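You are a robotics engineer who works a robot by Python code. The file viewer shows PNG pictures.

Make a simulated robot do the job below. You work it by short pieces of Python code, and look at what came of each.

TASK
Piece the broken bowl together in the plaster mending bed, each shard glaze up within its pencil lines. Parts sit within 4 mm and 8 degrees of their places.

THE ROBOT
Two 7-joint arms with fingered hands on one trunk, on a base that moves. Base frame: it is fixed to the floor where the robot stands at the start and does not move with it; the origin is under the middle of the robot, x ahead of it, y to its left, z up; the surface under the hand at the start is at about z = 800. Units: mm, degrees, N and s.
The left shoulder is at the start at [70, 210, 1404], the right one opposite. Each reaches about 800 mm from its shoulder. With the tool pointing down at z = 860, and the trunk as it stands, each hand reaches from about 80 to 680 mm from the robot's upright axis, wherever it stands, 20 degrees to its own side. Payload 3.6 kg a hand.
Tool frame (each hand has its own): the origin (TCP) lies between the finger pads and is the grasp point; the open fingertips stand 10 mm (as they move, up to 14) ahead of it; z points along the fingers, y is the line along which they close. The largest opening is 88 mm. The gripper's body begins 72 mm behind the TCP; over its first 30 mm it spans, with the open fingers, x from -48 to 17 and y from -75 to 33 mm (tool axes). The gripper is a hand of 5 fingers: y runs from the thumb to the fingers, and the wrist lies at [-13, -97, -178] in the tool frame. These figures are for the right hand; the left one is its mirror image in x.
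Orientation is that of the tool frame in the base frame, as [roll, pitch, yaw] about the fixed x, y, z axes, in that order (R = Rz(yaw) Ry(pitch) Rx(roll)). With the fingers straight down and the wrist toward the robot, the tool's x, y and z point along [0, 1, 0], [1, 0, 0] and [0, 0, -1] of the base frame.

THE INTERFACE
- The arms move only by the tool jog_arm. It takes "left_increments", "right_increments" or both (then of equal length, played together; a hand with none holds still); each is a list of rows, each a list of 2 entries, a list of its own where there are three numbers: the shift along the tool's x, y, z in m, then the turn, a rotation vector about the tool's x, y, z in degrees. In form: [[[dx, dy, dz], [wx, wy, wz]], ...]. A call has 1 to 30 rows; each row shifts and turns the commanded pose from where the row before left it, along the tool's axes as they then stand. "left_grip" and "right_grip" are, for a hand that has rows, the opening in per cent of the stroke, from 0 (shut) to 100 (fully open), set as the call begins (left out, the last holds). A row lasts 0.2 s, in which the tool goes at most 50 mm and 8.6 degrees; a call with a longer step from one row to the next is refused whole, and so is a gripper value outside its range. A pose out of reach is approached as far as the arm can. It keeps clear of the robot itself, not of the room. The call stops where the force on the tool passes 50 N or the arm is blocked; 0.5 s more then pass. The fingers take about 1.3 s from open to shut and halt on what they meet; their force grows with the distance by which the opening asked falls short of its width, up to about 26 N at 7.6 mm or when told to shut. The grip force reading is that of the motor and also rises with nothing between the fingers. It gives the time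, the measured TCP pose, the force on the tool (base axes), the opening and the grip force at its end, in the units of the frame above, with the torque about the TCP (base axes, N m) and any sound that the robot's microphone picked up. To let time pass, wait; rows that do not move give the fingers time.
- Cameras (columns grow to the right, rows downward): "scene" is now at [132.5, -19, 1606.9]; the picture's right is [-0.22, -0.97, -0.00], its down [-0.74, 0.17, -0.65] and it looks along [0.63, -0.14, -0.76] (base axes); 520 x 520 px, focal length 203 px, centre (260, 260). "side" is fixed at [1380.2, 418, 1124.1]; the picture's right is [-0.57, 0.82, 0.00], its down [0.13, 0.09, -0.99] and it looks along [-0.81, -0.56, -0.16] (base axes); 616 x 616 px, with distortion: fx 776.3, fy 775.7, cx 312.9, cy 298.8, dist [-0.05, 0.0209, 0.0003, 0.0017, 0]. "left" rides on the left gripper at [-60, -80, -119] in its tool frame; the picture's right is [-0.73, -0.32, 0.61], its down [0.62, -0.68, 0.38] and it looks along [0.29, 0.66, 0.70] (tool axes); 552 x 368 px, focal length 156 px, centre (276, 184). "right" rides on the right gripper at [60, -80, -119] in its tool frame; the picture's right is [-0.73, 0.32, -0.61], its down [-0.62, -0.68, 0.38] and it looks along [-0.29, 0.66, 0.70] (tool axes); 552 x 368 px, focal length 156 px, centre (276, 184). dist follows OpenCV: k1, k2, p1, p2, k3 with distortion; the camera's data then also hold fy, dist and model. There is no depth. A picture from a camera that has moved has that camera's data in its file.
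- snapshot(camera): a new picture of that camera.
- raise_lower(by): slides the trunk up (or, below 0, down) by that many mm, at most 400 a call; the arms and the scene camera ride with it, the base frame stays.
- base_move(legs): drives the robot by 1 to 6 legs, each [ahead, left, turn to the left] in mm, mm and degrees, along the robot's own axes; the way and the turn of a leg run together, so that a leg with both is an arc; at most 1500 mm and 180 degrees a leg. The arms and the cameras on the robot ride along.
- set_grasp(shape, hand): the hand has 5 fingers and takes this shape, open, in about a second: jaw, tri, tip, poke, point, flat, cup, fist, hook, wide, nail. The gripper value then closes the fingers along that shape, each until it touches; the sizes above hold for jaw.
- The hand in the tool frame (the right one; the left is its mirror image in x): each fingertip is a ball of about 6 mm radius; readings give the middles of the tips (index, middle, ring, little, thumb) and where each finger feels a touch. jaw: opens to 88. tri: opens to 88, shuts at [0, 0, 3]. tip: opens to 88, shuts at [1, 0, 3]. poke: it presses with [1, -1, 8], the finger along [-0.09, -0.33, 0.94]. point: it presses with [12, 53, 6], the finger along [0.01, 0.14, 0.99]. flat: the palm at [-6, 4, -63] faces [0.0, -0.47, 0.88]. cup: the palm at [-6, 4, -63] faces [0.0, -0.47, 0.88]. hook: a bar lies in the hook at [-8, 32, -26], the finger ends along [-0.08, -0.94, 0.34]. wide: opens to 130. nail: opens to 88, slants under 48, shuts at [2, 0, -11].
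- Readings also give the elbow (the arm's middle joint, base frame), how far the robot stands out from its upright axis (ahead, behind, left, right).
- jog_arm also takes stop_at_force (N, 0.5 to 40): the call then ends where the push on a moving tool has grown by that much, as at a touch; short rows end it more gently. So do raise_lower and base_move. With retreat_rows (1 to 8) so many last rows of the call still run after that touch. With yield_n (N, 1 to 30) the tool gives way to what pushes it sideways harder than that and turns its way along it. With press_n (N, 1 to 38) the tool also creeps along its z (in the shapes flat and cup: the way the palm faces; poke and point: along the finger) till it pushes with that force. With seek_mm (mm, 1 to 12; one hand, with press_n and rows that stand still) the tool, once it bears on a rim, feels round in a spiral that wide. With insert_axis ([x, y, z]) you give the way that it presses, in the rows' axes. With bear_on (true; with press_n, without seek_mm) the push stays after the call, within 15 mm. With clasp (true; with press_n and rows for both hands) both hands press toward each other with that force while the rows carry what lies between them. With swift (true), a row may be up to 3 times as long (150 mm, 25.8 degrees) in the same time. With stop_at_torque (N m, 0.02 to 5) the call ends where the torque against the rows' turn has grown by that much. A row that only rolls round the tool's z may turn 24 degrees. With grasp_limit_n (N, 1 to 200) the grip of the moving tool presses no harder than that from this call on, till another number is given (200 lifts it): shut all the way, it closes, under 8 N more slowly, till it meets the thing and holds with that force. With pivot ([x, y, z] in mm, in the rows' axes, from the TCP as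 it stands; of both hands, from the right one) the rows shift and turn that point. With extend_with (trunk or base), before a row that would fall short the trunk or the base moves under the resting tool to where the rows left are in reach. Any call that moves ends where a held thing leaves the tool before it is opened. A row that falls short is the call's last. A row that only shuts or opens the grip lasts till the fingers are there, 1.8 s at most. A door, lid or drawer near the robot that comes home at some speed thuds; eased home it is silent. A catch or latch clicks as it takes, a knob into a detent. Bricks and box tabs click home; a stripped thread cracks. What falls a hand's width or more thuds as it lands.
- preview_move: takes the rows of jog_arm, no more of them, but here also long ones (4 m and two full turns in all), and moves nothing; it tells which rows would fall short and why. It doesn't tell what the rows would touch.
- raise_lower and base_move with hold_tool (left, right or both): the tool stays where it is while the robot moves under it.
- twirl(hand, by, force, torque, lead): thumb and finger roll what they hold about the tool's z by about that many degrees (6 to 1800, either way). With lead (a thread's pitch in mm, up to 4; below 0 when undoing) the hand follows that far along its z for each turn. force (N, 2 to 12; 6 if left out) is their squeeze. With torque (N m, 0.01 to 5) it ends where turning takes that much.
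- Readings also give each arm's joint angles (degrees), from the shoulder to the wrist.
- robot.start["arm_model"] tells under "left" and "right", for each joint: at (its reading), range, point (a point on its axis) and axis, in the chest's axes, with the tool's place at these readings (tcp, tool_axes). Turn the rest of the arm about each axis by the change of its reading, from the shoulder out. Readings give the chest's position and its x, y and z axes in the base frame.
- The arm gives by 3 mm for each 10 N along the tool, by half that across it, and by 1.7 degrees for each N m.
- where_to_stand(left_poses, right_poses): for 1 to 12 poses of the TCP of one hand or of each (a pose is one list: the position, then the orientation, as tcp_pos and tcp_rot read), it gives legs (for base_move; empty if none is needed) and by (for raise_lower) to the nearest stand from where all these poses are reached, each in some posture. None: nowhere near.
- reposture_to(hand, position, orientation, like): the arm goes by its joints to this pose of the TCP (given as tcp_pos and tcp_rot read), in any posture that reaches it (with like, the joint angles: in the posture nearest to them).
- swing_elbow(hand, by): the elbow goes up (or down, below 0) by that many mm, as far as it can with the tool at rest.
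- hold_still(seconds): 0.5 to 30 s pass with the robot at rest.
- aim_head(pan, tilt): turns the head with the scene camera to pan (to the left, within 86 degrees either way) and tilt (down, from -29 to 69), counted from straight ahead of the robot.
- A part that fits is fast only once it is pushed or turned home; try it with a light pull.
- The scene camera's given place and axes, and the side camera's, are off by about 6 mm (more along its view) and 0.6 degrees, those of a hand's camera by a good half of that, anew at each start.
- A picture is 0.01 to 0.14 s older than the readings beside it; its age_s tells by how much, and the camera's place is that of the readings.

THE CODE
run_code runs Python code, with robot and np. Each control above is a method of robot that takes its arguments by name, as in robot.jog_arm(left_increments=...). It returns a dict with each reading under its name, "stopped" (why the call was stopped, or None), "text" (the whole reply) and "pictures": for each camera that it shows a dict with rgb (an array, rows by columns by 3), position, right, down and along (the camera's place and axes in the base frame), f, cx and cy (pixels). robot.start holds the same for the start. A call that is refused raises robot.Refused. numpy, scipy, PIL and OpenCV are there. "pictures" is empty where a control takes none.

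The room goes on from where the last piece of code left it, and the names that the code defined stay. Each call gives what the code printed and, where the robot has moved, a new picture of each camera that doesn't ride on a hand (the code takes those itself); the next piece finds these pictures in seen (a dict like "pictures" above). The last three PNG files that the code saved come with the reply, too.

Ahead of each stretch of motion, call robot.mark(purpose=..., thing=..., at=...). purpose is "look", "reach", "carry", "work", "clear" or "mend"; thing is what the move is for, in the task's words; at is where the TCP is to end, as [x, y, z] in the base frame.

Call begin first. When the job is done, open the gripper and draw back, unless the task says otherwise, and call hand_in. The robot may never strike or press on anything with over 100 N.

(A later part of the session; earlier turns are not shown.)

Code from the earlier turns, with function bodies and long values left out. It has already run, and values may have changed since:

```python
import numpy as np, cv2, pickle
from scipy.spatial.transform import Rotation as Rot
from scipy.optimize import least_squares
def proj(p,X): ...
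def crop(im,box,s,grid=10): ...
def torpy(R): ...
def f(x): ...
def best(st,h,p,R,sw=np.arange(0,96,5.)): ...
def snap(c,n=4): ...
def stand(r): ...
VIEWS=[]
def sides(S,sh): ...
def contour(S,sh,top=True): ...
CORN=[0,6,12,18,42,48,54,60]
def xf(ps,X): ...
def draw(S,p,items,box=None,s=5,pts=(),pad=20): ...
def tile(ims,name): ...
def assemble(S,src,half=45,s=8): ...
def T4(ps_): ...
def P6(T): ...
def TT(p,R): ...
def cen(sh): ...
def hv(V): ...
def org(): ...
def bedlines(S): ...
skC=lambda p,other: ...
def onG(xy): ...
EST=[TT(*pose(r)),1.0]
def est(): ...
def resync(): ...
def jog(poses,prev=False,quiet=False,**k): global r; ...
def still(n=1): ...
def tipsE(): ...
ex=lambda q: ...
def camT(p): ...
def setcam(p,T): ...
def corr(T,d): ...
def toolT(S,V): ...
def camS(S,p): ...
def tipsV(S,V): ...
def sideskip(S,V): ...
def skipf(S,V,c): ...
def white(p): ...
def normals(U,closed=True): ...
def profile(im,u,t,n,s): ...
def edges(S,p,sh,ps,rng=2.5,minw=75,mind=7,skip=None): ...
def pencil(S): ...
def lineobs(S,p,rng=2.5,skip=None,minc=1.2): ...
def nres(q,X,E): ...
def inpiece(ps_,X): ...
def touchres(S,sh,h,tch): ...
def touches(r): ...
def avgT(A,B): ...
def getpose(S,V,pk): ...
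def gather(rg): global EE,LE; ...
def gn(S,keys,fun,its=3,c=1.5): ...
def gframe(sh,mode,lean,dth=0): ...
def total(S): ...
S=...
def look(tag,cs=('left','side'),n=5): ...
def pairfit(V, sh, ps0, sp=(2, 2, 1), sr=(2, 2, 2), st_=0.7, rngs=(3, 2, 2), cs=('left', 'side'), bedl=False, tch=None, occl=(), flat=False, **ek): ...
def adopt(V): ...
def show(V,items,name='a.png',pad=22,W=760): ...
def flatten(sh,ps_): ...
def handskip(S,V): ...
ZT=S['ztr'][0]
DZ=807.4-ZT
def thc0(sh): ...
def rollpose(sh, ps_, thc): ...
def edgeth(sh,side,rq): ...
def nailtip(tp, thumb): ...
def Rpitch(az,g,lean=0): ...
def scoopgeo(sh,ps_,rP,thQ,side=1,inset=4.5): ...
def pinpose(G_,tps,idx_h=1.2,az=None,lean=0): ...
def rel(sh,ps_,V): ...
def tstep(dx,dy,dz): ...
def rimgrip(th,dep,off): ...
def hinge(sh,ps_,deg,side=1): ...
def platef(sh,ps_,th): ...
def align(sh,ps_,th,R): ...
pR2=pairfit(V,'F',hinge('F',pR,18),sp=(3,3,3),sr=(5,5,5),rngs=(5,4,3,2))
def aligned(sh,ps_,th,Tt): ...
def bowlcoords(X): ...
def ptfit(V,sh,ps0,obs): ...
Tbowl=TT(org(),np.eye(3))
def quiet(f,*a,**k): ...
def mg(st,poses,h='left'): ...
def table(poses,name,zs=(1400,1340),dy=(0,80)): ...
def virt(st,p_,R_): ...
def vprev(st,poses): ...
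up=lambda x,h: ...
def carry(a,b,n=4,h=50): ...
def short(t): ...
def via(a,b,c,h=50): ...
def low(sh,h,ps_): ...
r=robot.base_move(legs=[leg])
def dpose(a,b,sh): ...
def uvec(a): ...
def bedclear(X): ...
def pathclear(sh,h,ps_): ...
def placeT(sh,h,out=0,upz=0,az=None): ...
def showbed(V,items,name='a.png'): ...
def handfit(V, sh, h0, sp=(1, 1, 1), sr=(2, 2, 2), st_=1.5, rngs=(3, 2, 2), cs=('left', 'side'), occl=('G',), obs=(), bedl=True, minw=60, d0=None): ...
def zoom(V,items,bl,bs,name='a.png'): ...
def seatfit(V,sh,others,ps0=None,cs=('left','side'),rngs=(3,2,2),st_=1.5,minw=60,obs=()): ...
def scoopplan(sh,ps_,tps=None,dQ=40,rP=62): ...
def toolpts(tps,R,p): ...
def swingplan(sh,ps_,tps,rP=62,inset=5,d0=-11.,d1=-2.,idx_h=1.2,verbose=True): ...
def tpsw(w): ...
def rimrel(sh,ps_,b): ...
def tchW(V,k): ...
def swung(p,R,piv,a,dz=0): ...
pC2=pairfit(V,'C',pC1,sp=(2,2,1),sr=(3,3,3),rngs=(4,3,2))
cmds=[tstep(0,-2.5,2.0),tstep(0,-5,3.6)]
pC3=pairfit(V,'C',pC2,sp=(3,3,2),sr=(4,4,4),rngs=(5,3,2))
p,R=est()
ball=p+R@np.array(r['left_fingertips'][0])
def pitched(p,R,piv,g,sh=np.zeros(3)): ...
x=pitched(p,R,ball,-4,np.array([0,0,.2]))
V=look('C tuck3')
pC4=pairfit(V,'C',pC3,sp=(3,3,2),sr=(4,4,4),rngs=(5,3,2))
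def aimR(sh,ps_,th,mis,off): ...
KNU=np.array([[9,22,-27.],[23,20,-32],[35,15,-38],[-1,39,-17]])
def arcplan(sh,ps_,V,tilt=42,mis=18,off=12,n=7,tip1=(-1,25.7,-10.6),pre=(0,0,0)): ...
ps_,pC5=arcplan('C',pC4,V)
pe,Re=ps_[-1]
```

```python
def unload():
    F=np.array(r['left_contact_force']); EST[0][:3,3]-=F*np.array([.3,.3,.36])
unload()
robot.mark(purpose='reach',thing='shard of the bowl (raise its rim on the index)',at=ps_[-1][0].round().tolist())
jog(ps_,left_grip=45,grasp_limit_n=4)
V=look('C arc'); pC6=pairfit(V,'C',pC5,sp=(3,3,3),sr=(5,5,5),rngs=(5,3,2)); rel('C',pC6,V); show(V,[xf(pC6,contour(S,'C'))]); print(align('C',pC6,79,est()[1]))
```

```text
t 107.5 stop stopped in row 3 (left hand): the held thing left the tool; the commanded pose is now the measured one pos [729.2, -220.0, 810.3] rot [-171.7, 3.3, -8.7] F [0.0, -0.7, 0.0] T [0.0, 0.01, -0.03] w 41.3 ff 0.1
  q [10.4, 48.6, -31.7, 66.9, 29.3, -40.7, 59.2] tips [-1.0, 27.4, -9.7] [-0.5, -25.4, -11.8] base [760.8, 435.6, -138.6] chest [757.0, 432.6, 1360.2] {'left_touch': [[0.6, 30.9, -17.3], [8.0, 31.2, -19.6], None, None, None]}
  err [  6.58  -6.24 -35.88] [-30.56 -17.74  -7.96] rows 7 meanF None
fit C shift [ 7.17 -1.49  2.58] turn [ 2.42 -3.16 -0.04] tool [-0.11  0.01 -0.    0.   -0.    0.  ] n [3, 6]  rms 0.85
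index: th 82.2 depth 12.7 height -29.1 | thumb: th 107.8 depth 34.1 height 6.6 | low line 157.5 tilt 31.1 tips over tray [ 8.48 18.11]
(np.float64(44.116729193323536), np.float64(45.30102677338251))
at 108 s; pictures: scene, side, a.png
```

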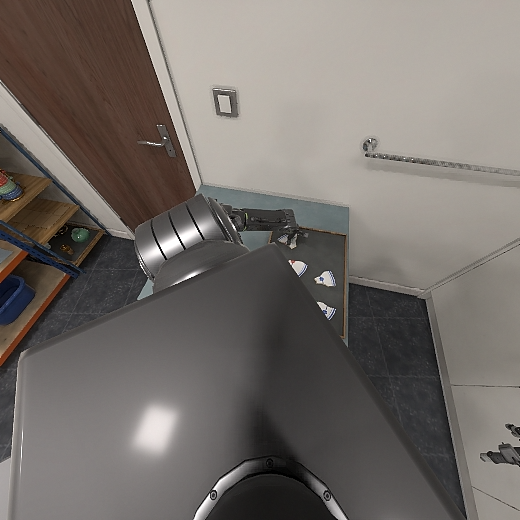

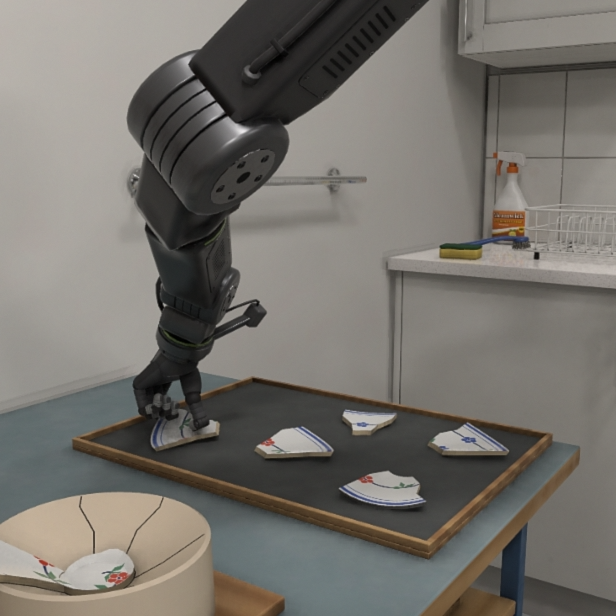

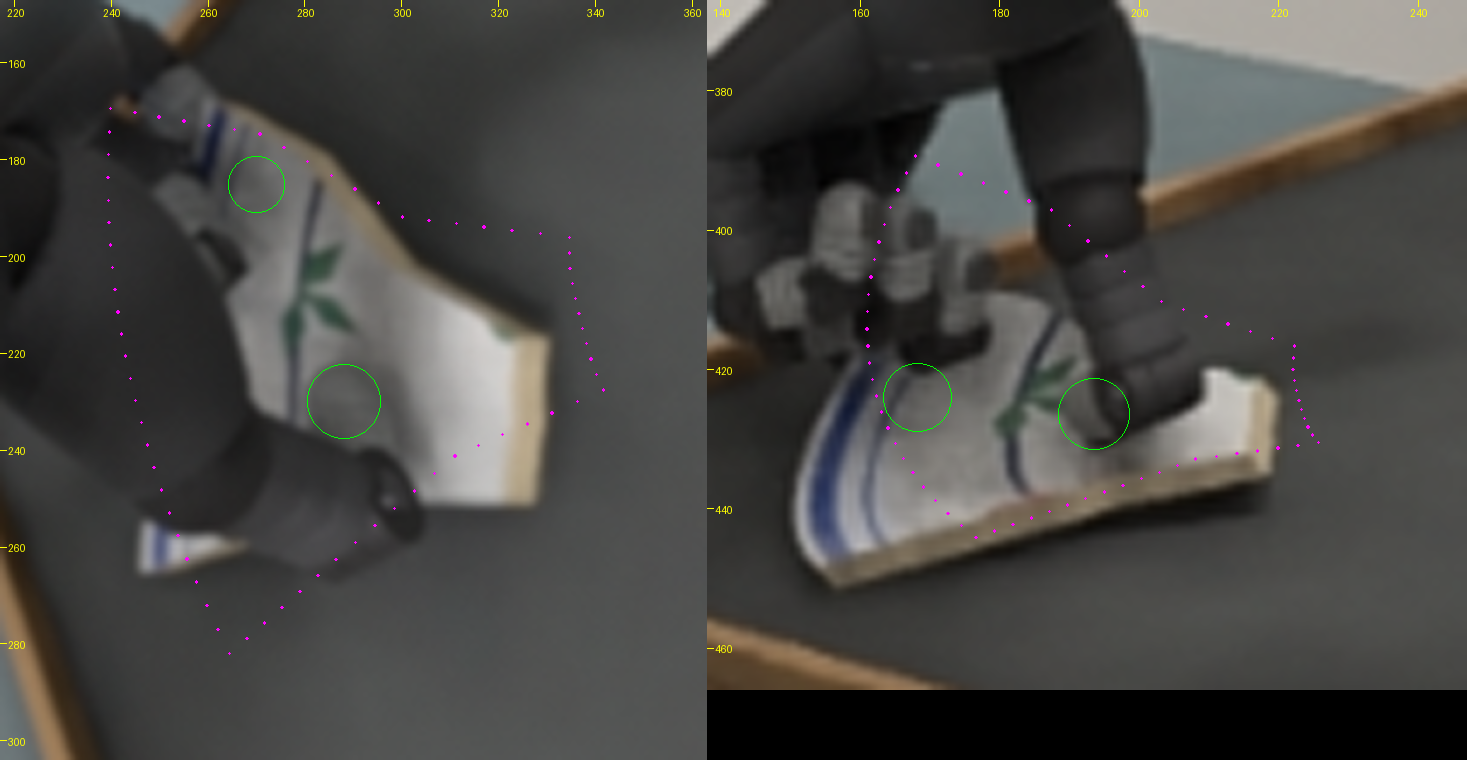

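```python
S.pop(V['id'],None)
g2=ptfit(V,'C',pC4,[('left','Ri',(324.3,215.7)),('left','Li',(321.2,251.1)),('left','Lr',(246.2,264.9)),('side','Lr',(154.4,448.3)),('side','Li',(215.8,431.8))])
pC6=pairfit(V,'C',g2,sp=(3,3,3),sr=(4,4,4),rngs=(3,2,2)); rel('C',pC6,V); show(V,[xf(pC6,contour(S,'C'))]); print(align('C',pC6,79,est()[1]))
B=xf(pC6,contour(S,'C',False))[:,2]-ZT; print(B[CORN],B.min(),B.argmin())
for k in (0,1): print(bowlcoords(inpiece(pC6,tchW(V,k)-[0,0,DZ])))
print(r['left_fingertips'])
p=dict(V['side']); crop(p['rgb']*1.8,(125,365,235,460),9).save('b.png'); crop(V['left']['rgb']*1.8,(215,140,345,280),7).save('c.png')
```

```text
pt res [ 0.19  0.97 -0.01 -0.93  0.6   0.33 -0.64 -0.4  -0.15 -0.41]
fit C shift [0.25 0.16 1.02] turn [-1.56  0.7   0.14] tool [-0.25  0.14 -0.11  0.   -0.   -0.  ] n [29, 40]  rms 0.39
index: th 78.9 depth 5.4 height -5.6 | thumb: th 103.4 depth 48.0 height 11.7 | low line 120.0 tilt 38.1 tips over tray [ 8.38 18.01]
(np.float64(70.93268002838627), np.float64(40.09334573020875))
[13.83 14.12 19.64 20.67  1.1   3.27  5.7   8.47] 0.0005936136053605878 38
[[76.99  0.24  0.49 89.04 43.26]]
[[80.32 -3.66  4.72 90.14 48.91]]
[[-1.0, 27.4, -9.7], [8.3, -3.1, -37.5], [20.8, -6.5, -47.6], [30.4, -6.6, -52.1], [-0.5, -25.4, -11.8]]
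at 108 s; pictures: a.png, b.png, c.png
```

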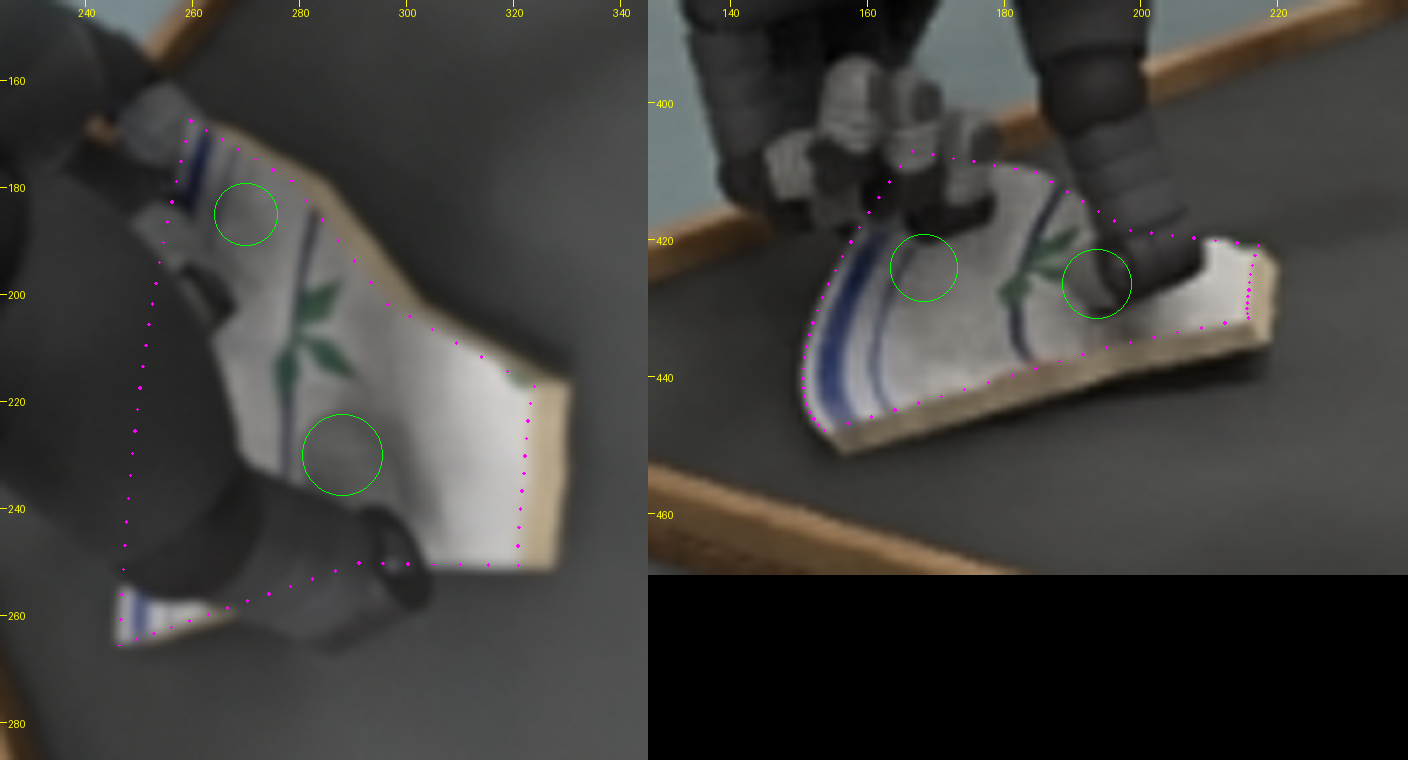

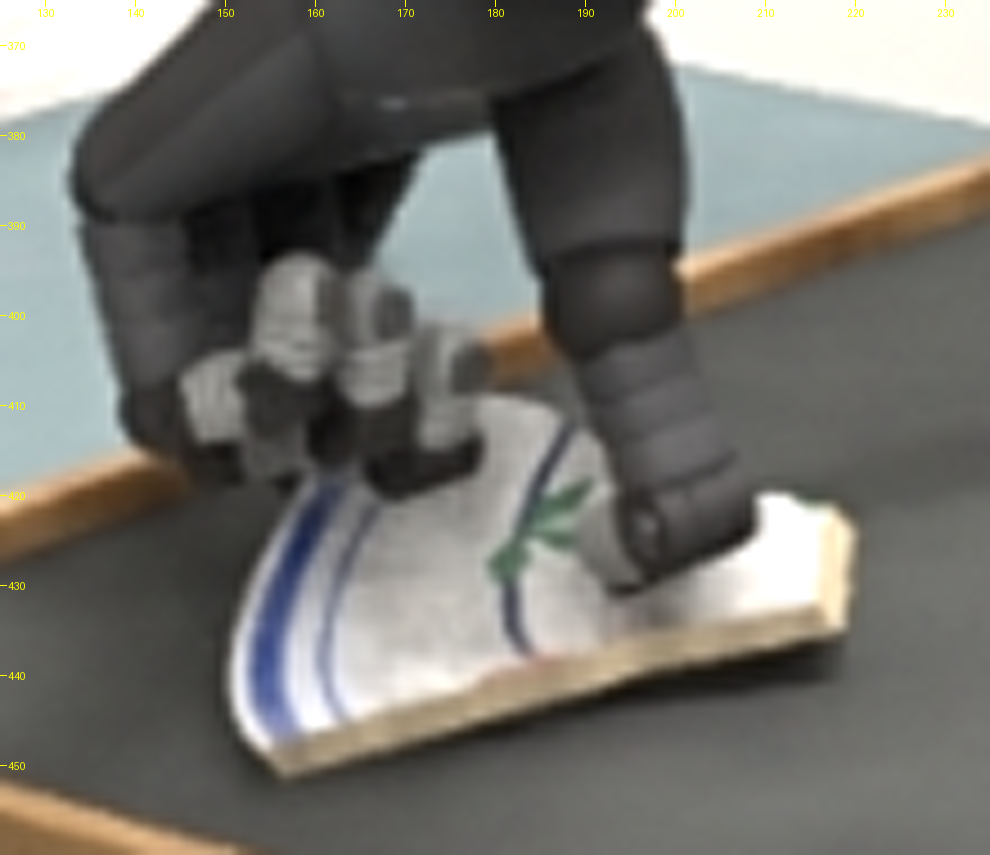

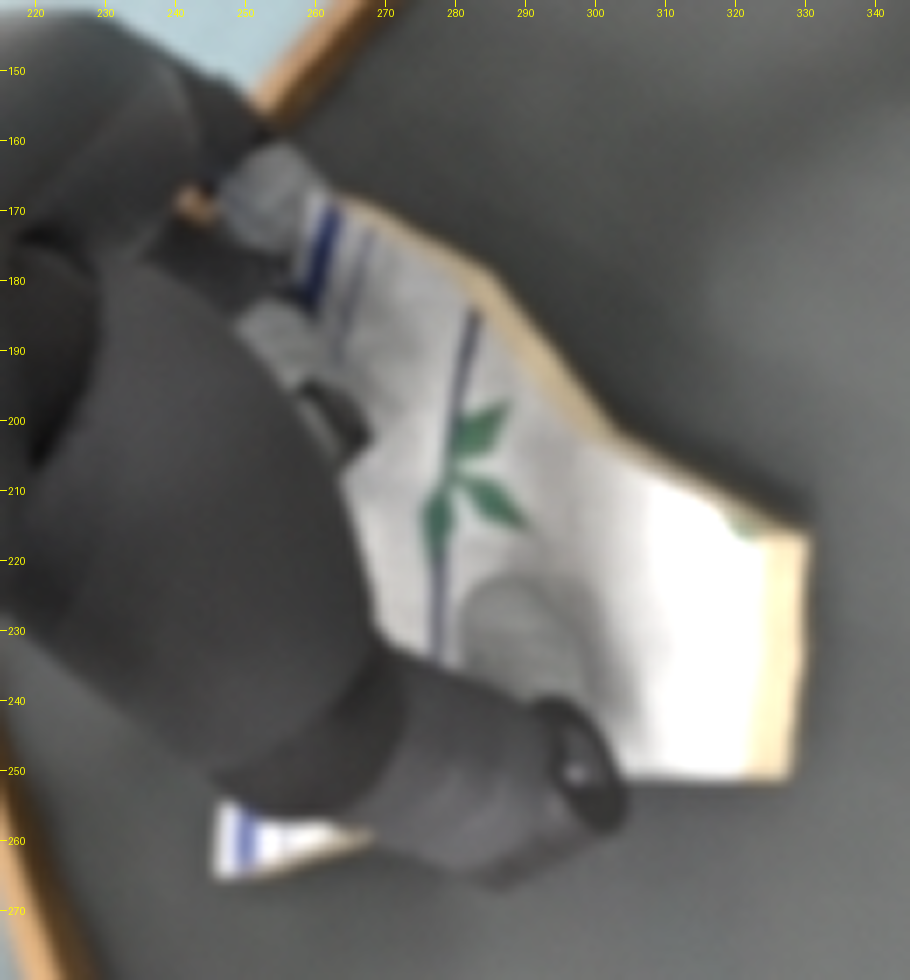

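```python
adopt(V)
Cb=contour(S,'C',False); a_=xf(pC6,Cb[[40]])[0]; b_=tchW(V,0)-[0,0,DZ]; ax=(b_-a_)/np.linalg.norm(b_-a_)
def rotabout(ps_,a,ax,deg): Rr=Rot.from_rotvec(ax*np.radians(deg)).as_matrix(); return P6(TT(a-Rr@a,Rr)@T4(ps_))
for d in (-12,-9,-6,6,9,12): q_=rotabout(pC6,a_,ax,d); print(d,(xf(q_,Cb)[:,2]-ZT)[CORN])
def arcplan(sh,ps_,V,tilt=42,mis=18,off=12,n=7,yend=16.3,rate=2.5,bump=6,lead=1.4,roll=1.5):
    p,R=est(); tip0=np.array(V['r']['left_fingertips'][0]); b=p+R@tip0; bl=inpiece(ps_,b)[0]; th=np.degrees(np.arctan2(bl[1],bl[0]))
    H=least_squares(lambda H:[np.degrees(np.arccos(platef(sh,hinge(sh,ps_,H[0]),th)[2][2]))-tilt],[15.]).x[0]
    pe=hinge(sh,ps_,H); Rf=aimR(sh,pe,th,mis,off); rv=Rot.from_matrix(Rf@R.T).as_rotvec(); out=[]; info=[]
    for k in range(1,n+1):
        t=k/n; t=.6*t+.4*(3*t*t-2*t**3); q_=hinge(sh,ps_,H*t**1.2); Rk=Rot.from_rotvec(rv*t).as_matrix()@R@Rot.from_euler('x',bump*np.sin(np.pi*t**.7),degrees=True).as_matrix()
        ty=max(yend,tip0[1]-lead-rate*k); tip=np.array([-1,ty,np.interp(ty,[25,28.5,34.1],[-10.8,-10.3,-6.5])])
        bk=xf(q_,bl[None])[0]-platef(sh,q_,th)[0]*roll*t; pk=bk-Rk@tip; out.append((pk,Rk))
        K=bowlcoords(inpiece(q_,pk-[0,0,DZ]+KNU[:2]@Rk.T)); Tb=bowlcoords(inpiece(q_,pk-[0,0,DZ]+Rk@(tip*[1,-1,1])))[0]
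        info.append(np.r_[np.hypot(K[:,1]+3,K[:,2]-4.85),Tb[2],(pk+KNU@Rk.T)[:,2].min()-ZT-DZ,bk[2]-ZT-DZ,ty])
    print('hinge %.1f turn %.1f'%(H,np.degrees(np.linalg.norm(rv))),'rpy',torpy(Rf)); print('mid,ring knuckle to rim corner | thumb h | lowest knuckle | ball | tip y'); print(np.array(info))
    return out,pe
KNU=np.array([[9,31,-27.],[23,27,-32],[35,20,-38],[-1,39,-17]])
sg=1 if (xf(rotabout(pC6,a_,ax,6),Cb)[60,2]<xf(pC6,Cb)[60,2]) else -1
dd=least_squares(lambda d:[xf(rotabout(pC6,a_,ax,d[0]),Cb)[48:61,2].min()-ZT],[sg*6.]).x[0]; pCd=rotabout(pC6,a_,ax,dd); print(dd); rel('C',pCd,V)
ps_,pC5=arcplan('C',pCd,V,bump=2)
pe,Re=ps_[-1]; print(jog(ps_+[(pe+Re@[0,9,.6],Re),(pe+Re@[0,9,.6]+[0,0,30],Re)],prev=True)[:300])
```

```text
-12 [28.08 23.65 25.34 21.58  1.66  8.2  15.2  22.76]
-9 [24.57 21.3  23.94 21.37  1.53  6.99 12.85 19.23]
-6 [21.01 18.92 22.53 21.15  1.39  5.76 10.48 15.67]
6 [ 6.61  9.3  16.71 20.17  0.77  0.76  0.9   1.24]
9 [ 3.01  6.89 15.24 19.9   0.61 -0.5  -1.49 -2.36]
12 [-0.57  4.51 13.77 19.63  0.43 -1.74 -3.86 -5.94]
7.0282848854611695
index: th 78.7 depth 6.1 height -5.1 | thumb: th 103.5 depth 46.9 height 16.6 | low line 123.5 tilt 31.5 tips over tray [ 8.38 18.01]
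hinge 20.4 turn 36.3 rpy [-141.32   21.47  -12.92]
mid,ring knuckle to rim corner | thumb h | lowest knuckle | ball | tip y
[[ 7.7  16.73 17.35 12.65 10.05 23.5 ]
 [10.73 18.07 19.89 13.37 12.95 21.  ]
 [14.6  20.18 21.15 14.49 16.68 18.5 ]
 [18.54 22.68 21.2  15.95 20.84 16.3 ]
 [20.36 23.83 23.59 18.47 24.96 16.3 ]
 [21.93 24.84 25.18 20.83 28.61 16.3 ]
 [23.08 25.59 26.08 22.68 31.38 16.3 ]]
left hand would fall short: row 7, 8 (row 7: the arm is stretched; short by 3.0 mm and 3.0 degrees; another posture of the arm reaches the last pose; with extend_with the robot looks for a place from which the rows are in reach)
left fingertips at the last pose, as now bent (base frame): [[717.0, -2
at 108 s; pictures: scene, side
```

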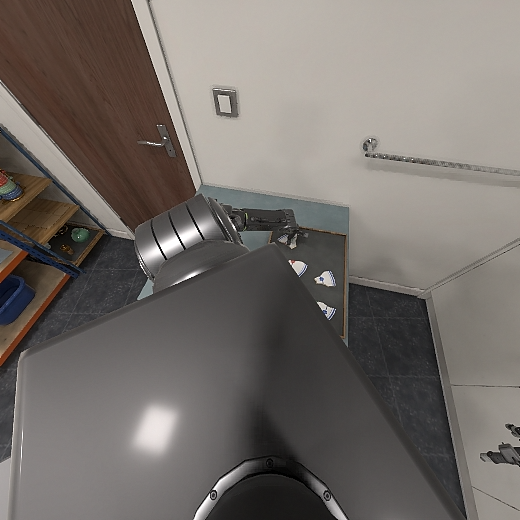

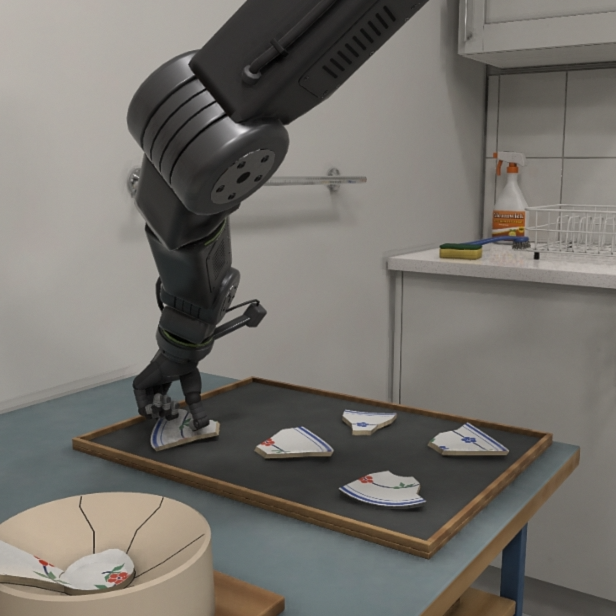

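```python
for tl_,mi,of in [(48,20,12),(50,18,12),(46,22,18),(52,20,15)]:
    ps_,pC5=quiet(arcplan,'C',pCd,V,tilt=tl_,mis=mi,off=of,bump=2); pe,Re=ps_[-1]
    print(tl_,mi,of,torpy(Re),pe,short(jog(ps_+[(pe+Re@[0,9,.6],Re),(pe+Re@[0,9,.6]+[0,-10,0],Re)],prev=True)), best(stand(r),'left',pe+Re@[0,9,.6],Re))
```

```text
48 20 12 [-149.29   20.81  -16.99] [ 733.08 -219.6   843.98] ok (np.float64(6.6067598577949305), array([  32.41,   27.36,   35.9 ,   28.61,   23.05,  -69.82,  -19.25,    0.  ,  229.17,  367.56, -210.1 ]))
50 18 12 [-149.45   21.83  -17.44] [ 733.74 -218.43  845.97] ok (np.float64(7.389594946478702), array([  31.9 ,   27.37,   36.45,   29.39,   24.05,  -70.74,  -20.12,    0.  ,  227.07,  367.81, -211.52]))
46 22 18 [-151.28   16.59  -20.44] [ 733.55 -221.17  841.27] ok (np.float64(12.13906440407591), array([  28.97,   27.51,   26.72,   34.14,   27.69,  -68.74,  -16.4 ,   10.  ,  219.12,  364.62, -219.56]))
52 20 15 [-154.27   18.8   -20.99] [ 734.97 -217.56  846.44] ok (np.float64(20.72957165733895), array([  20.42,   39.54,   -5.68,   42.73,   62.88,  -59.93,   -5.69,   50.  ,  178.03,  404.12, -212.9 ]))
at 108 s; pictures: scene, side
```

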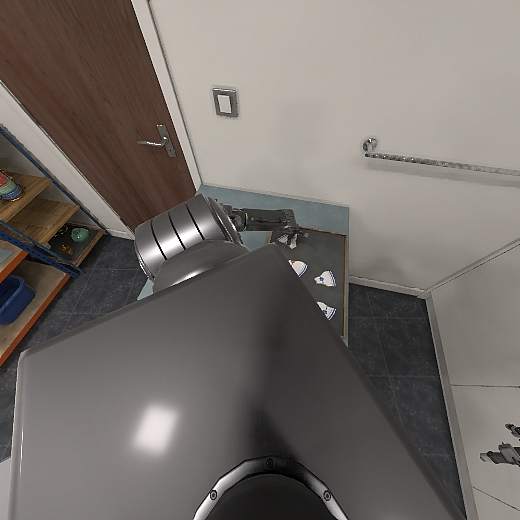

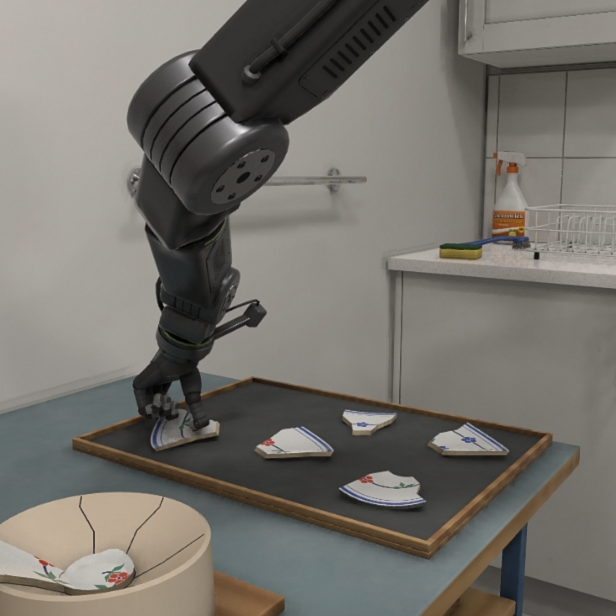

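```python
ps_,pC5=arcplan('C',pCd,V,tilt=47,mis=20,off=13,bump=3)
assert jog(ps_,prev=True).startswith('every')
robot.mark(purpose='reach',thing='shard of the bowl (raise its rim on the index)',at=ps_[-1][0].round().tolist())
jog(ps_,left_grip=24,grasp_limit_n=4)
V=look('C arc2'); pC7=pairfit(V,'C',pC5,sp=(3,3,3),sr=(5,5,5),rngs=(5,3,2)); rel('C',pC7,V); show(V,[xf(pC7,contour(S,'C'))]); print(align('C',pC7,79,est()[1]))
```

```text
hinge 25.6 turn 31.1 rpy [-148.67   20.25  -17.1 ]
mid,ring knuckle to rim corner | thumb h | lowest knuckle | ball | tip y
[[ 7.73 16.81 17.55 13.11 10.47 23.5 ]
 [10.78 18.24 20.07 14.78 14.11 21.  ]
 [14.64 20.39 21.21 17.26 18.78 18.5 ]
 [18.52 22.89 21.13 20.31 23.94 16.3 ]
 [20.3  24.04 23.41 24.32 29.02 16.3 ]
 [21.83 25.06 24.94 27.94 33.46 16.3 ]
 [22.97 25.82 25.82 30.68 36.78 16.3 ]]
t 110.0 stop stopped in row 7 (left hand): the held thing left the tool; the commanded pose is now the measured one pos [732.2, -221.7, 841.8] rot [-149.3, 19.3, -17.1] F [0.5, -0.2, -0.3] T [0.0, -0.02, 0.0] w 21.1 ff 0.1
  q [25.5, 46.4, -28.0, 39.2, 81.8, -56.4, -1.3] tips [-1.9, 17.6, -10.7] [-0.6, -17.2, -11.7] base [760.8, 435.6, -138.6] chest [756.4, 432.3, 1357.7] {}
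  err [-0.74 -1.49 -1.34] [-0.85 -0.73  0.22] rows 7 meanF None
fit C shift [ 6.04  4.71 -0.05] turn [-3.49 -0.18 -3.17] tool [-0.18 -0.03 -0.06 -0.    0.    0.  ] n [10, 21]  rms 1.07
index: th 76.7 depth 4.0 height -16.0 | thumb: th 77.3 depth 12.1 height 17.9 | low line 175.2 tilt 36.6 tips over tray [34.86 52.  ]
(np.float64(15.641065844372271), np.float64(21.783970649574165))
at 110 s; pictures: scene, side, a.png
```

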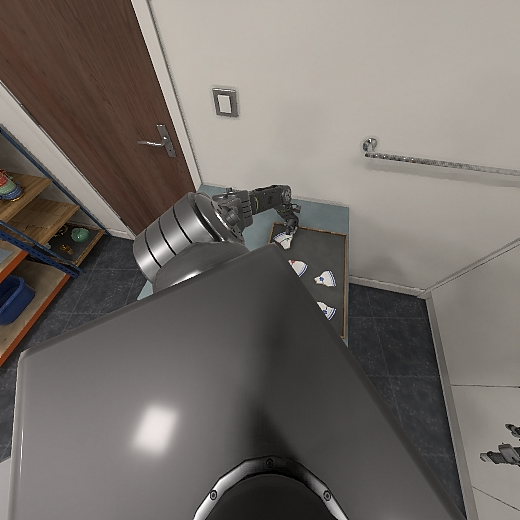

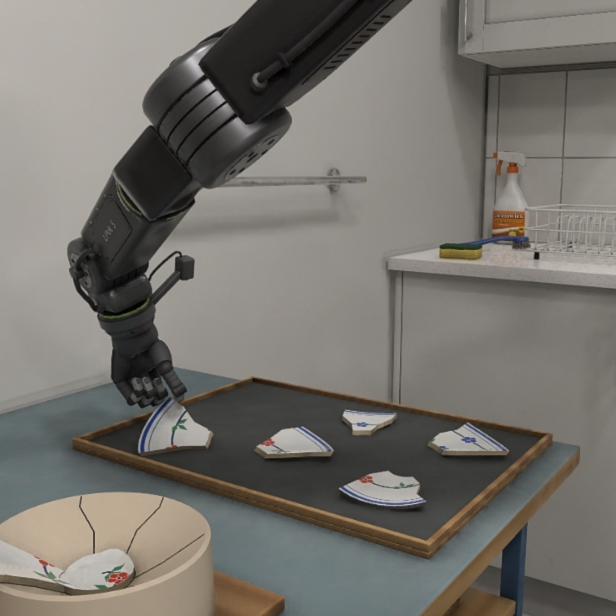

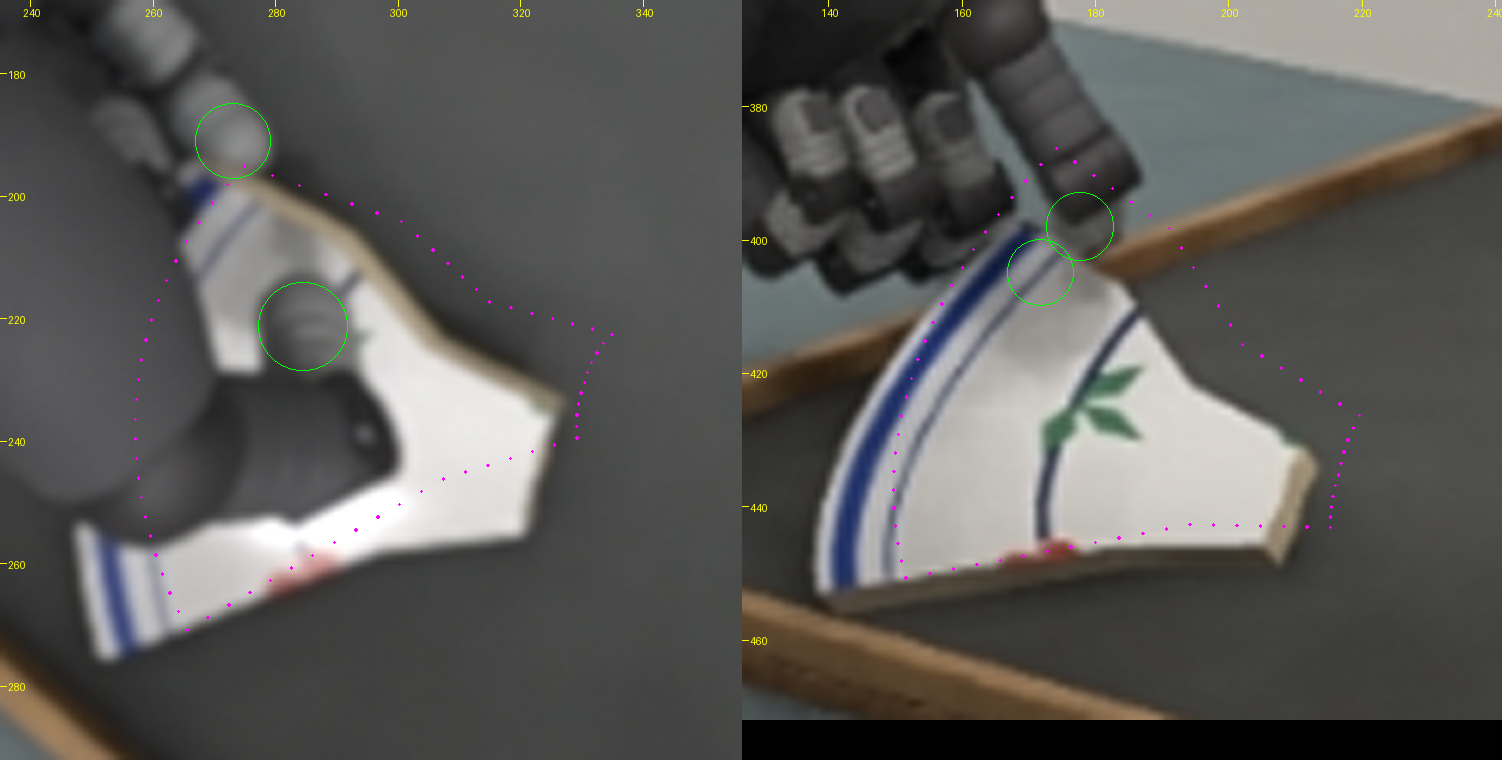

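```python
S.pop(V['id'],None)
g2=ptfit(V,'C',pC5,[('left','Ri',(325.8,235.7)),('left','Li',(321.2,255.3)),('left','Lr',(251,275.7)),('side','Lr',(138.2,453)),('side','Li',(205.6,445.8)),('side','Ri',(210.4,431.4))])
pC7=pairfit(V,'C',g2,sp=(3,3,3),sr=(4,4,4),rngs=(3,2,2)); rel('C',pC7,V); show(V,[xf(pC7,contour(S,'C')),xf(pC7,contour(S,'C',False))]); print(align('C',pC7,74,est()[1]))
B=xf(pC7,contour(S,'C',False))[:,2]-ZT; print(B[CORN],B.min(),B.argmin())
Tt=toolT(S,V); Ct=(xf(pC7,contour(S,'C',False))+[0,0,DZ]-Tt[:3,3])@Tt[:3,:3]; print('bottom contour in tool frame'); print(Ct[10:26]); print(r['left_fingertips'])
print(sides(S,'C'))
crop(V['left']['rgb']*1.8,(240,160,320,240),11).save('c.png')
sc=snap('scene',5); crop(sc['rgb']*1.2,(260,205,315,260),14).save('b.png')
```

```text
pt res [ 0.1   0.06 -0.62  0.12  1.32 -0.09 -0.33 -0.33 -0.74 -0.24  0.29  0.14]
fit C shift [-0.37  0.45  1.72] turn [-3.    2.3   0.16] tool [-0.81  0.55 -0.11  0.   -0.01  0.  ] n [40, 54]  rms 0.52
index: th 68.4 depth 2.0 height -6.5 | thumb: th 66.7 depth 18.5 height 24.1 | low line 152.6 tilt 33.2 tips over tray [34.81 51.95]
(np.float64(30.658695793605165), np.float64(15.84530266508404))
[10.56 18.   31.47 40.12 -0.29  0.22  0.88 -0.16] -0.28561851576409936 42
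bottom contour in tool frame
[[ -5.19  -4.01  13.17]
 [ -5.71  -2.03   9.41]
 [ -6.23  -0.05   5.64]
 [ -5.17   2.14   2.14]
 [ -4.11   4.33  -1.36]
 [ -3.05   6.51  -4.86]
 [ -1.99   8.69  -8.36]
 [ -0.93  10.88 -11.86]
 [  0.13  13.06 -15.37]
 [  4.08  13.29 -14.39]
 [  8.03  13.35 -13.32]
 [ 11.94  13.25 -12.17]
 [ 15.83  12.98 -10.94]
 [ 19.67  12.55  -9.63]
 [ 23.47  11.96  -8.24]
 [ 27.21  11.2   -6.79]]
[[-1.9, 17.6, -10.7], [6.0, -3.1, -40.0], [20.2, -6.0, -46.7], [30.4, -6.6, -52.1], [-0.6, -17.2, -11.7]]
(array([25.22, 46.25, 68.23, 89.51]), array([485.44, 483.6 , 488.83, 491.5 ]), array([26.29, 47.16, 67.88, 89.51]), array([431.04, 434.83, 426.79, 428.76]))
at 110 s; pictures: a.png, c.png, b.png
```

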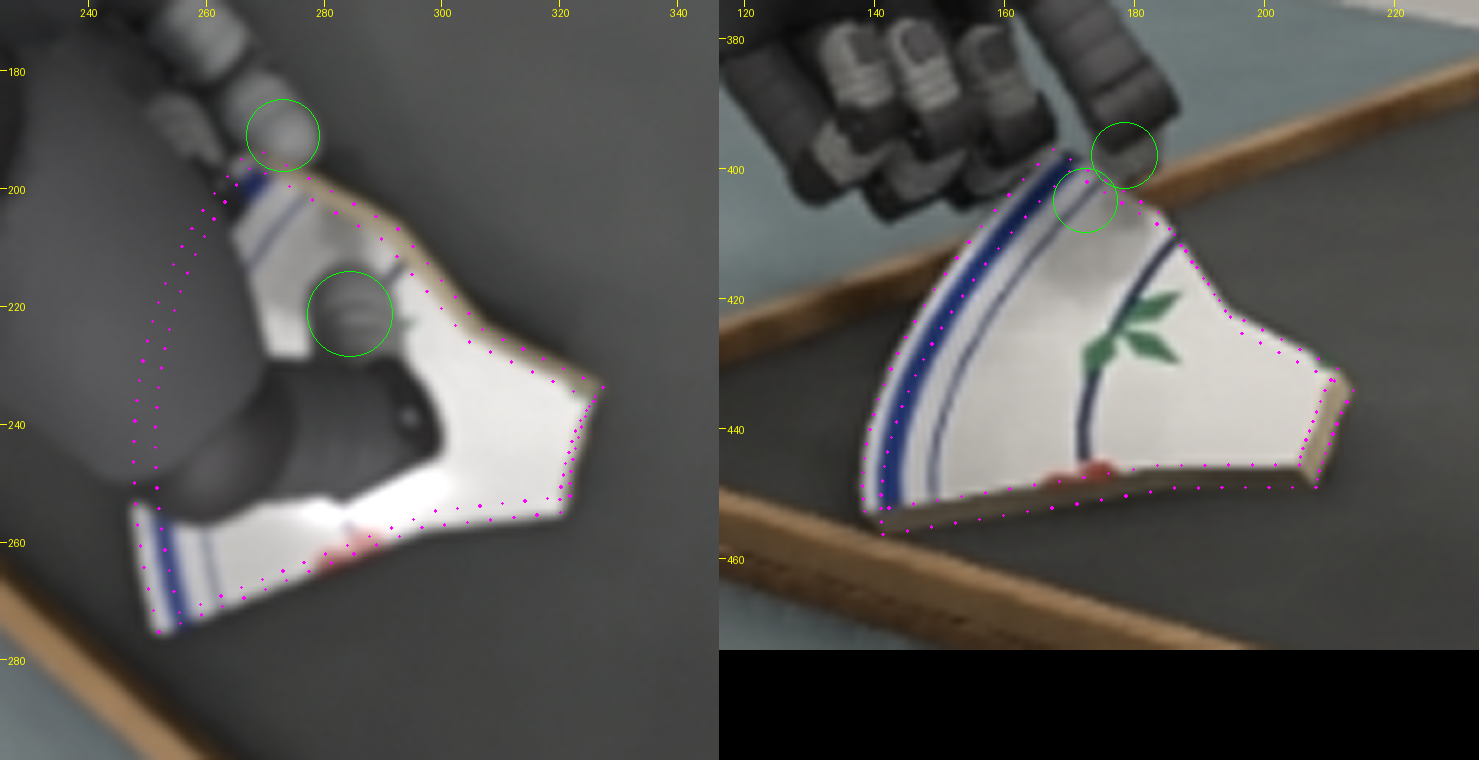

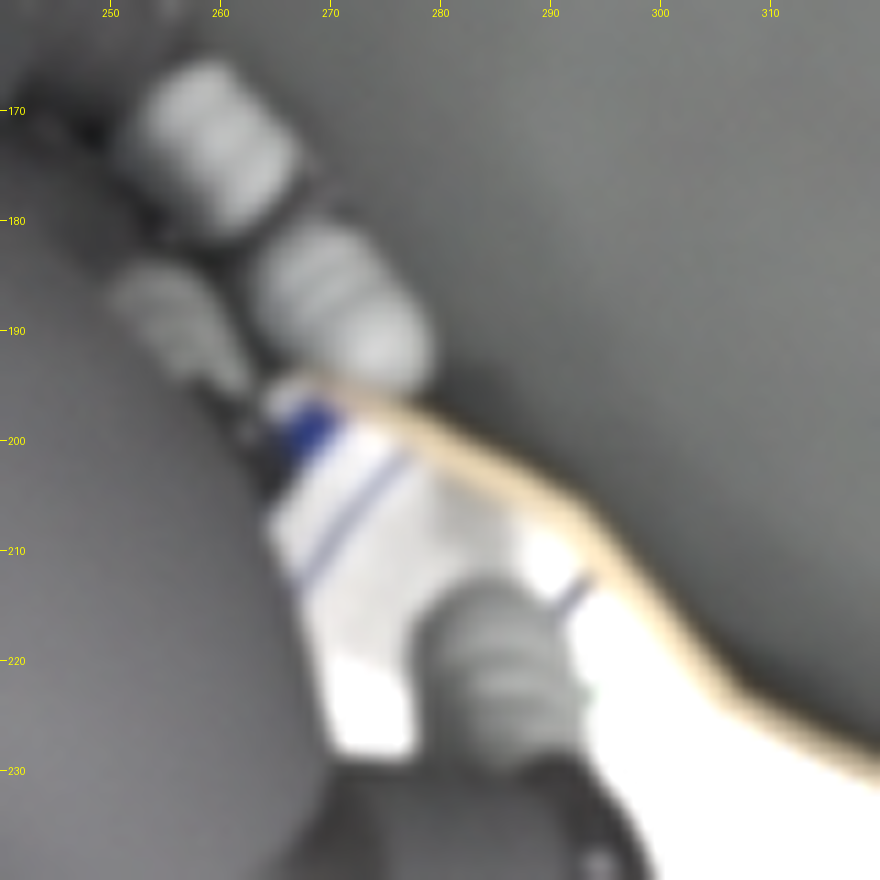

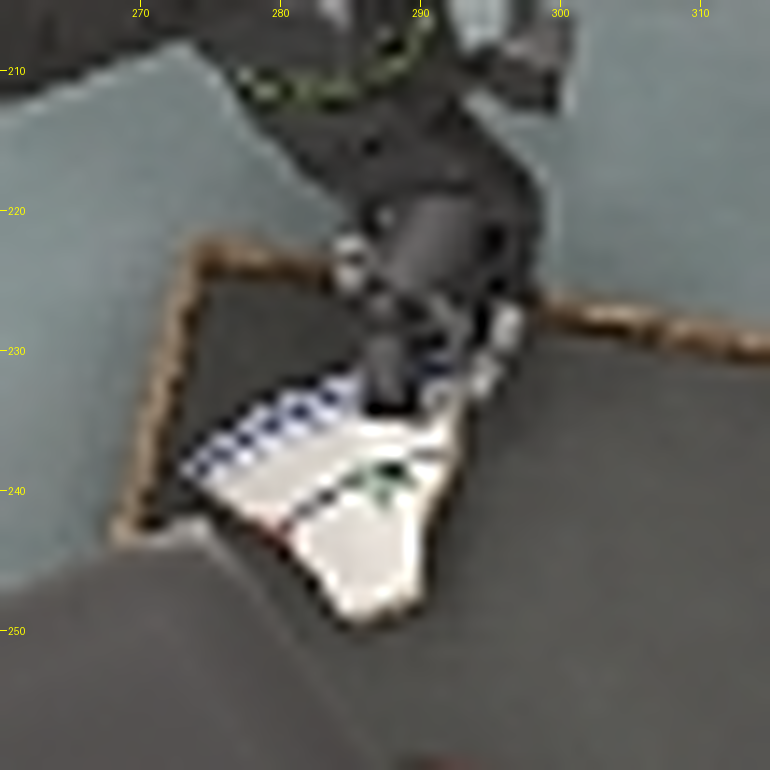

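```python
adopt(V); p,R=est(); b=p+R@np.array(r['left_fingertips'][0]); cm=xf(pC7,cen('C')[None])[0]; d=(cm-b)*[1,1,0]; d/=np.linalg.norm(d); print(b,cm,xf(pC7,contour(S,'C',False))[[42,60]])
ps_=[(p+d*s+[0,0,-z],R) for s,z in ((.8,3),(1.8,9),(2.6,16),(3.0,21.5),(3.2,24))]
print((ps_[-1][0]+KNU@R.T)[:,2]-ZT-DZ); t=jog(ps_,prev=True); print(t[:200]); assert t.startswith('every')
robot.mark(purpose='mend',thing='shard of the bowl (lower it back onto the tray)',at=ps_[-1][0].round().tolist())
jog(ps_,stop_at_force=3)
V=look('C lowered'); g2=hinge('C',pC7,-17); g2[3:5]+=d[:2]*8
pC8=pairfit(V,'C',g2,sp=(5,5,3),sr=(6,6,6),rngs=(7,5,3,2)); rel('C',pC8,V); show(V,[xf(pC8,contour(S,'C'))])
```

```text
[ 723.71 -240.05  842.21] [ 756.77 -208.95  823.89] [[ 806.01 -208.71  808.54]
 [ 745.24 -163.41  808.67]]
[13.99 15.36 19.64  5.33]
every row is in reach
left fingertips at the last pose, as now bent (base frame): [[728.0, -237.0, 818.0], [748.0, -241.0, 849.0], [762.0, -246.0, 852.0], [772.0, -251.0, 853.0], [743.0, -212.0, 835.0
t 111.7 stop None pos [735.5, -219.3, 816.6] rot [-149.3, 19.4, -16.9] F [1.0, 0.0, 0.5] T [-0.01, 0.01, 0.05] w 20.9 ff 0.1
  q [29.9, 41.3, -27.5, 26.6, 82.2, -54.7, -10.1] tips [-1.9, 17.6, -10.7] [-0.6, -17.2, -11.7] base [760.8, 435.6, -138.6] chest [756.1, 432.2, 1357.7] {}
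  err [ 1.78 -0.63 -0.77] [0.06 0.11 0.11] rows 5 meanF None
fit C shift [ 1.86  0.49 -1.61] turn [  7.34 -12.61   5.43] tool [-0.22  0.45 -0.57 -0.    0.01  0.01] n [42, 49]  rms 0.41
index: th 63.7 depth 6.8 height 4.3 | thumb: th 75.4 depth 31.0 height 25.8 | low line 93.3 tilt 31.6 tips over tray [ 9.84 26.97]
at 112 s; pictures: scene, side, a.png
```

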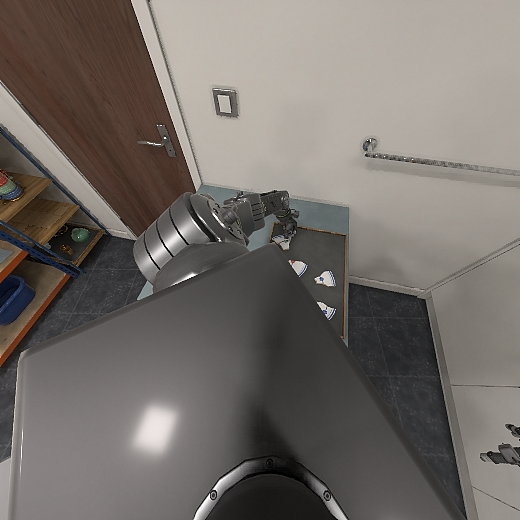

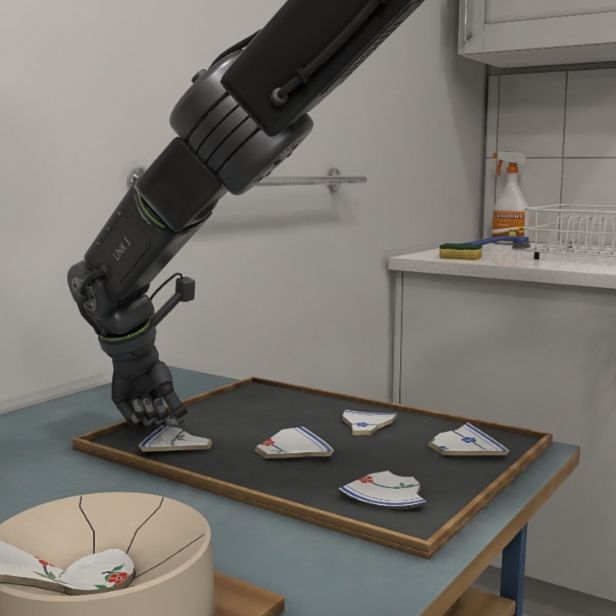

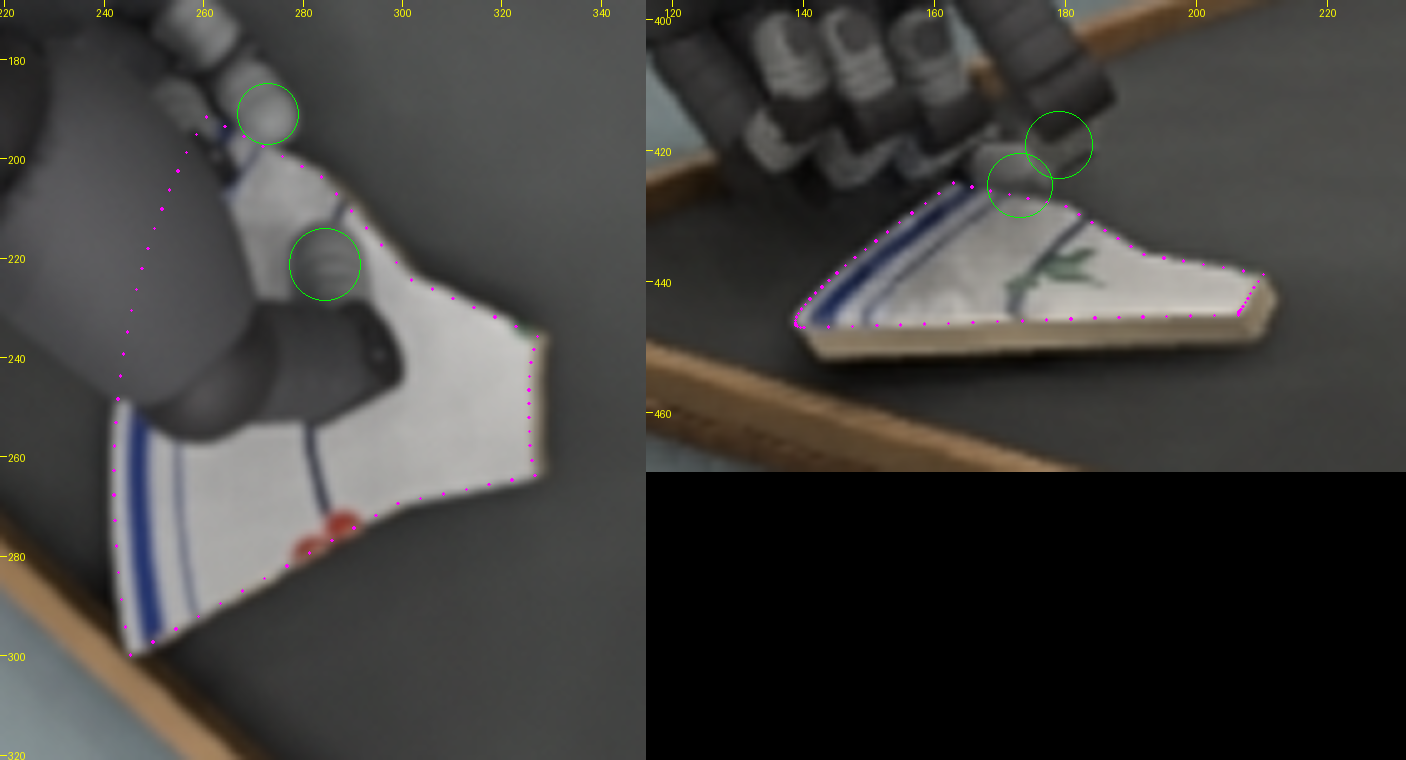

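```python
adopt(V); pC=pC8
def capsules(tps):
    b=np.array(tps[0],float); _,sg=nailtip(b,False); d=b+15*np.array([0,np.sin(np.radians(sg)),-np.cos(np.radians(sg))])
    return dict(link=(b,d,5.6),mid=(np.array([8,31,-26.3]),np.array([7,3,-25.5]),6.5),ring=(np.array([22,28,-32.]),np.array([21,0,-33.]),6.5),little=(np.array([35,18,-38.]),np.array([33,-3,-38.]),6))
ims=[]
for W_ in [v for v in VIEWS if v['tag'] in ('C pin','C arc','C arc2')]:
    T=toolT(S,W_); cp=capsules(W_['r']['left_fingertips']); pts=[T[:3,3]+T[:3,:3]@x for c in cp.values() for x in c[:2]]
    U=proj(camS(S,W_['side']),np.array(pts)).mean(0).astype(int); p=dict(W_['side']); p['rgb']=p['rgb']*2.2
    ims.append(draw(S,p,[np.array(pts)],(U[0]-35,U[1]-35,U[0]+45,U[1]+30),7.5,pts))
tile(ims,'a.png')
c=stand(r)
for sh,th in (('C',79),('D',14),('B',253),('E',198),('A',143)):
    for dz in (0,-50):
        st=(c[0],c[1],c[2],c[3]+dz); p,R=est(); o=[]
        for off in (0,15,30,45,60):
            Tp=Tbowl@rimgrip(th,8.5,off); L=(Tp[:3,3],Tp[:3,:3]); s=carry((p+[0,0,dz+30],R),L)+[(L[0]+L[1]@[0,0,-28],L[1])]
            o.append('%d:%s/%.0f'%(off,short(vprev(st,s))[:14],best(st,'left',*L,np.arange(0,120,6.))[0]))
        print(sh,dz,o)
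```

```text
C 0 ['0:ok/0', '15:ok/2', '30:ok/6', '45:ok/7', '60:row 5 (row 5: /3']
C -50 ['0:ok/-4', '15:ok/-0', '30:ok/4', '45:row 6, 7 (row /2', '60:row 6, 7 (row /-2']
D 0 ['0:ok/10', '15:ok/7', '30:row 5 (row 5: /5', '45:row 5 (row 5: /-3', '60:row 7 (row 7: /-11']
D -50 ['0:ok/5', '15:ok/0', '30:ok/-3', '45:row 6, 7 (row /-6', '60:row 6, 7 (row /-14']
B 0 ['0:ok/12', '15:ok/11', '30:ok/8', '45:ok/3', '60:ok/5']
B -50 ['0:ok/8', '15:ok/7', '30:ok/4', '45:ok/-1', '60:ok/1']
E 0 ['0:ok/11', '15:ok/10', '30:ok/7', '45:ok/15', '60:ok/16']
E -50 ['0:ok/7', '15:ok/6', '30:ok/4', '45:ok/9', '60:ok/13']
A 0 ['0:ok/7', '15:ok/9', '30:ok/4', '45:ok/1', '60:ok/3']
A -50 ['0:ok/2', '15:ok/4', '30:ok/-0', '45:ok/-1', '60:ok/-2']
at 112 s; pictures: scene, side, a.png
```

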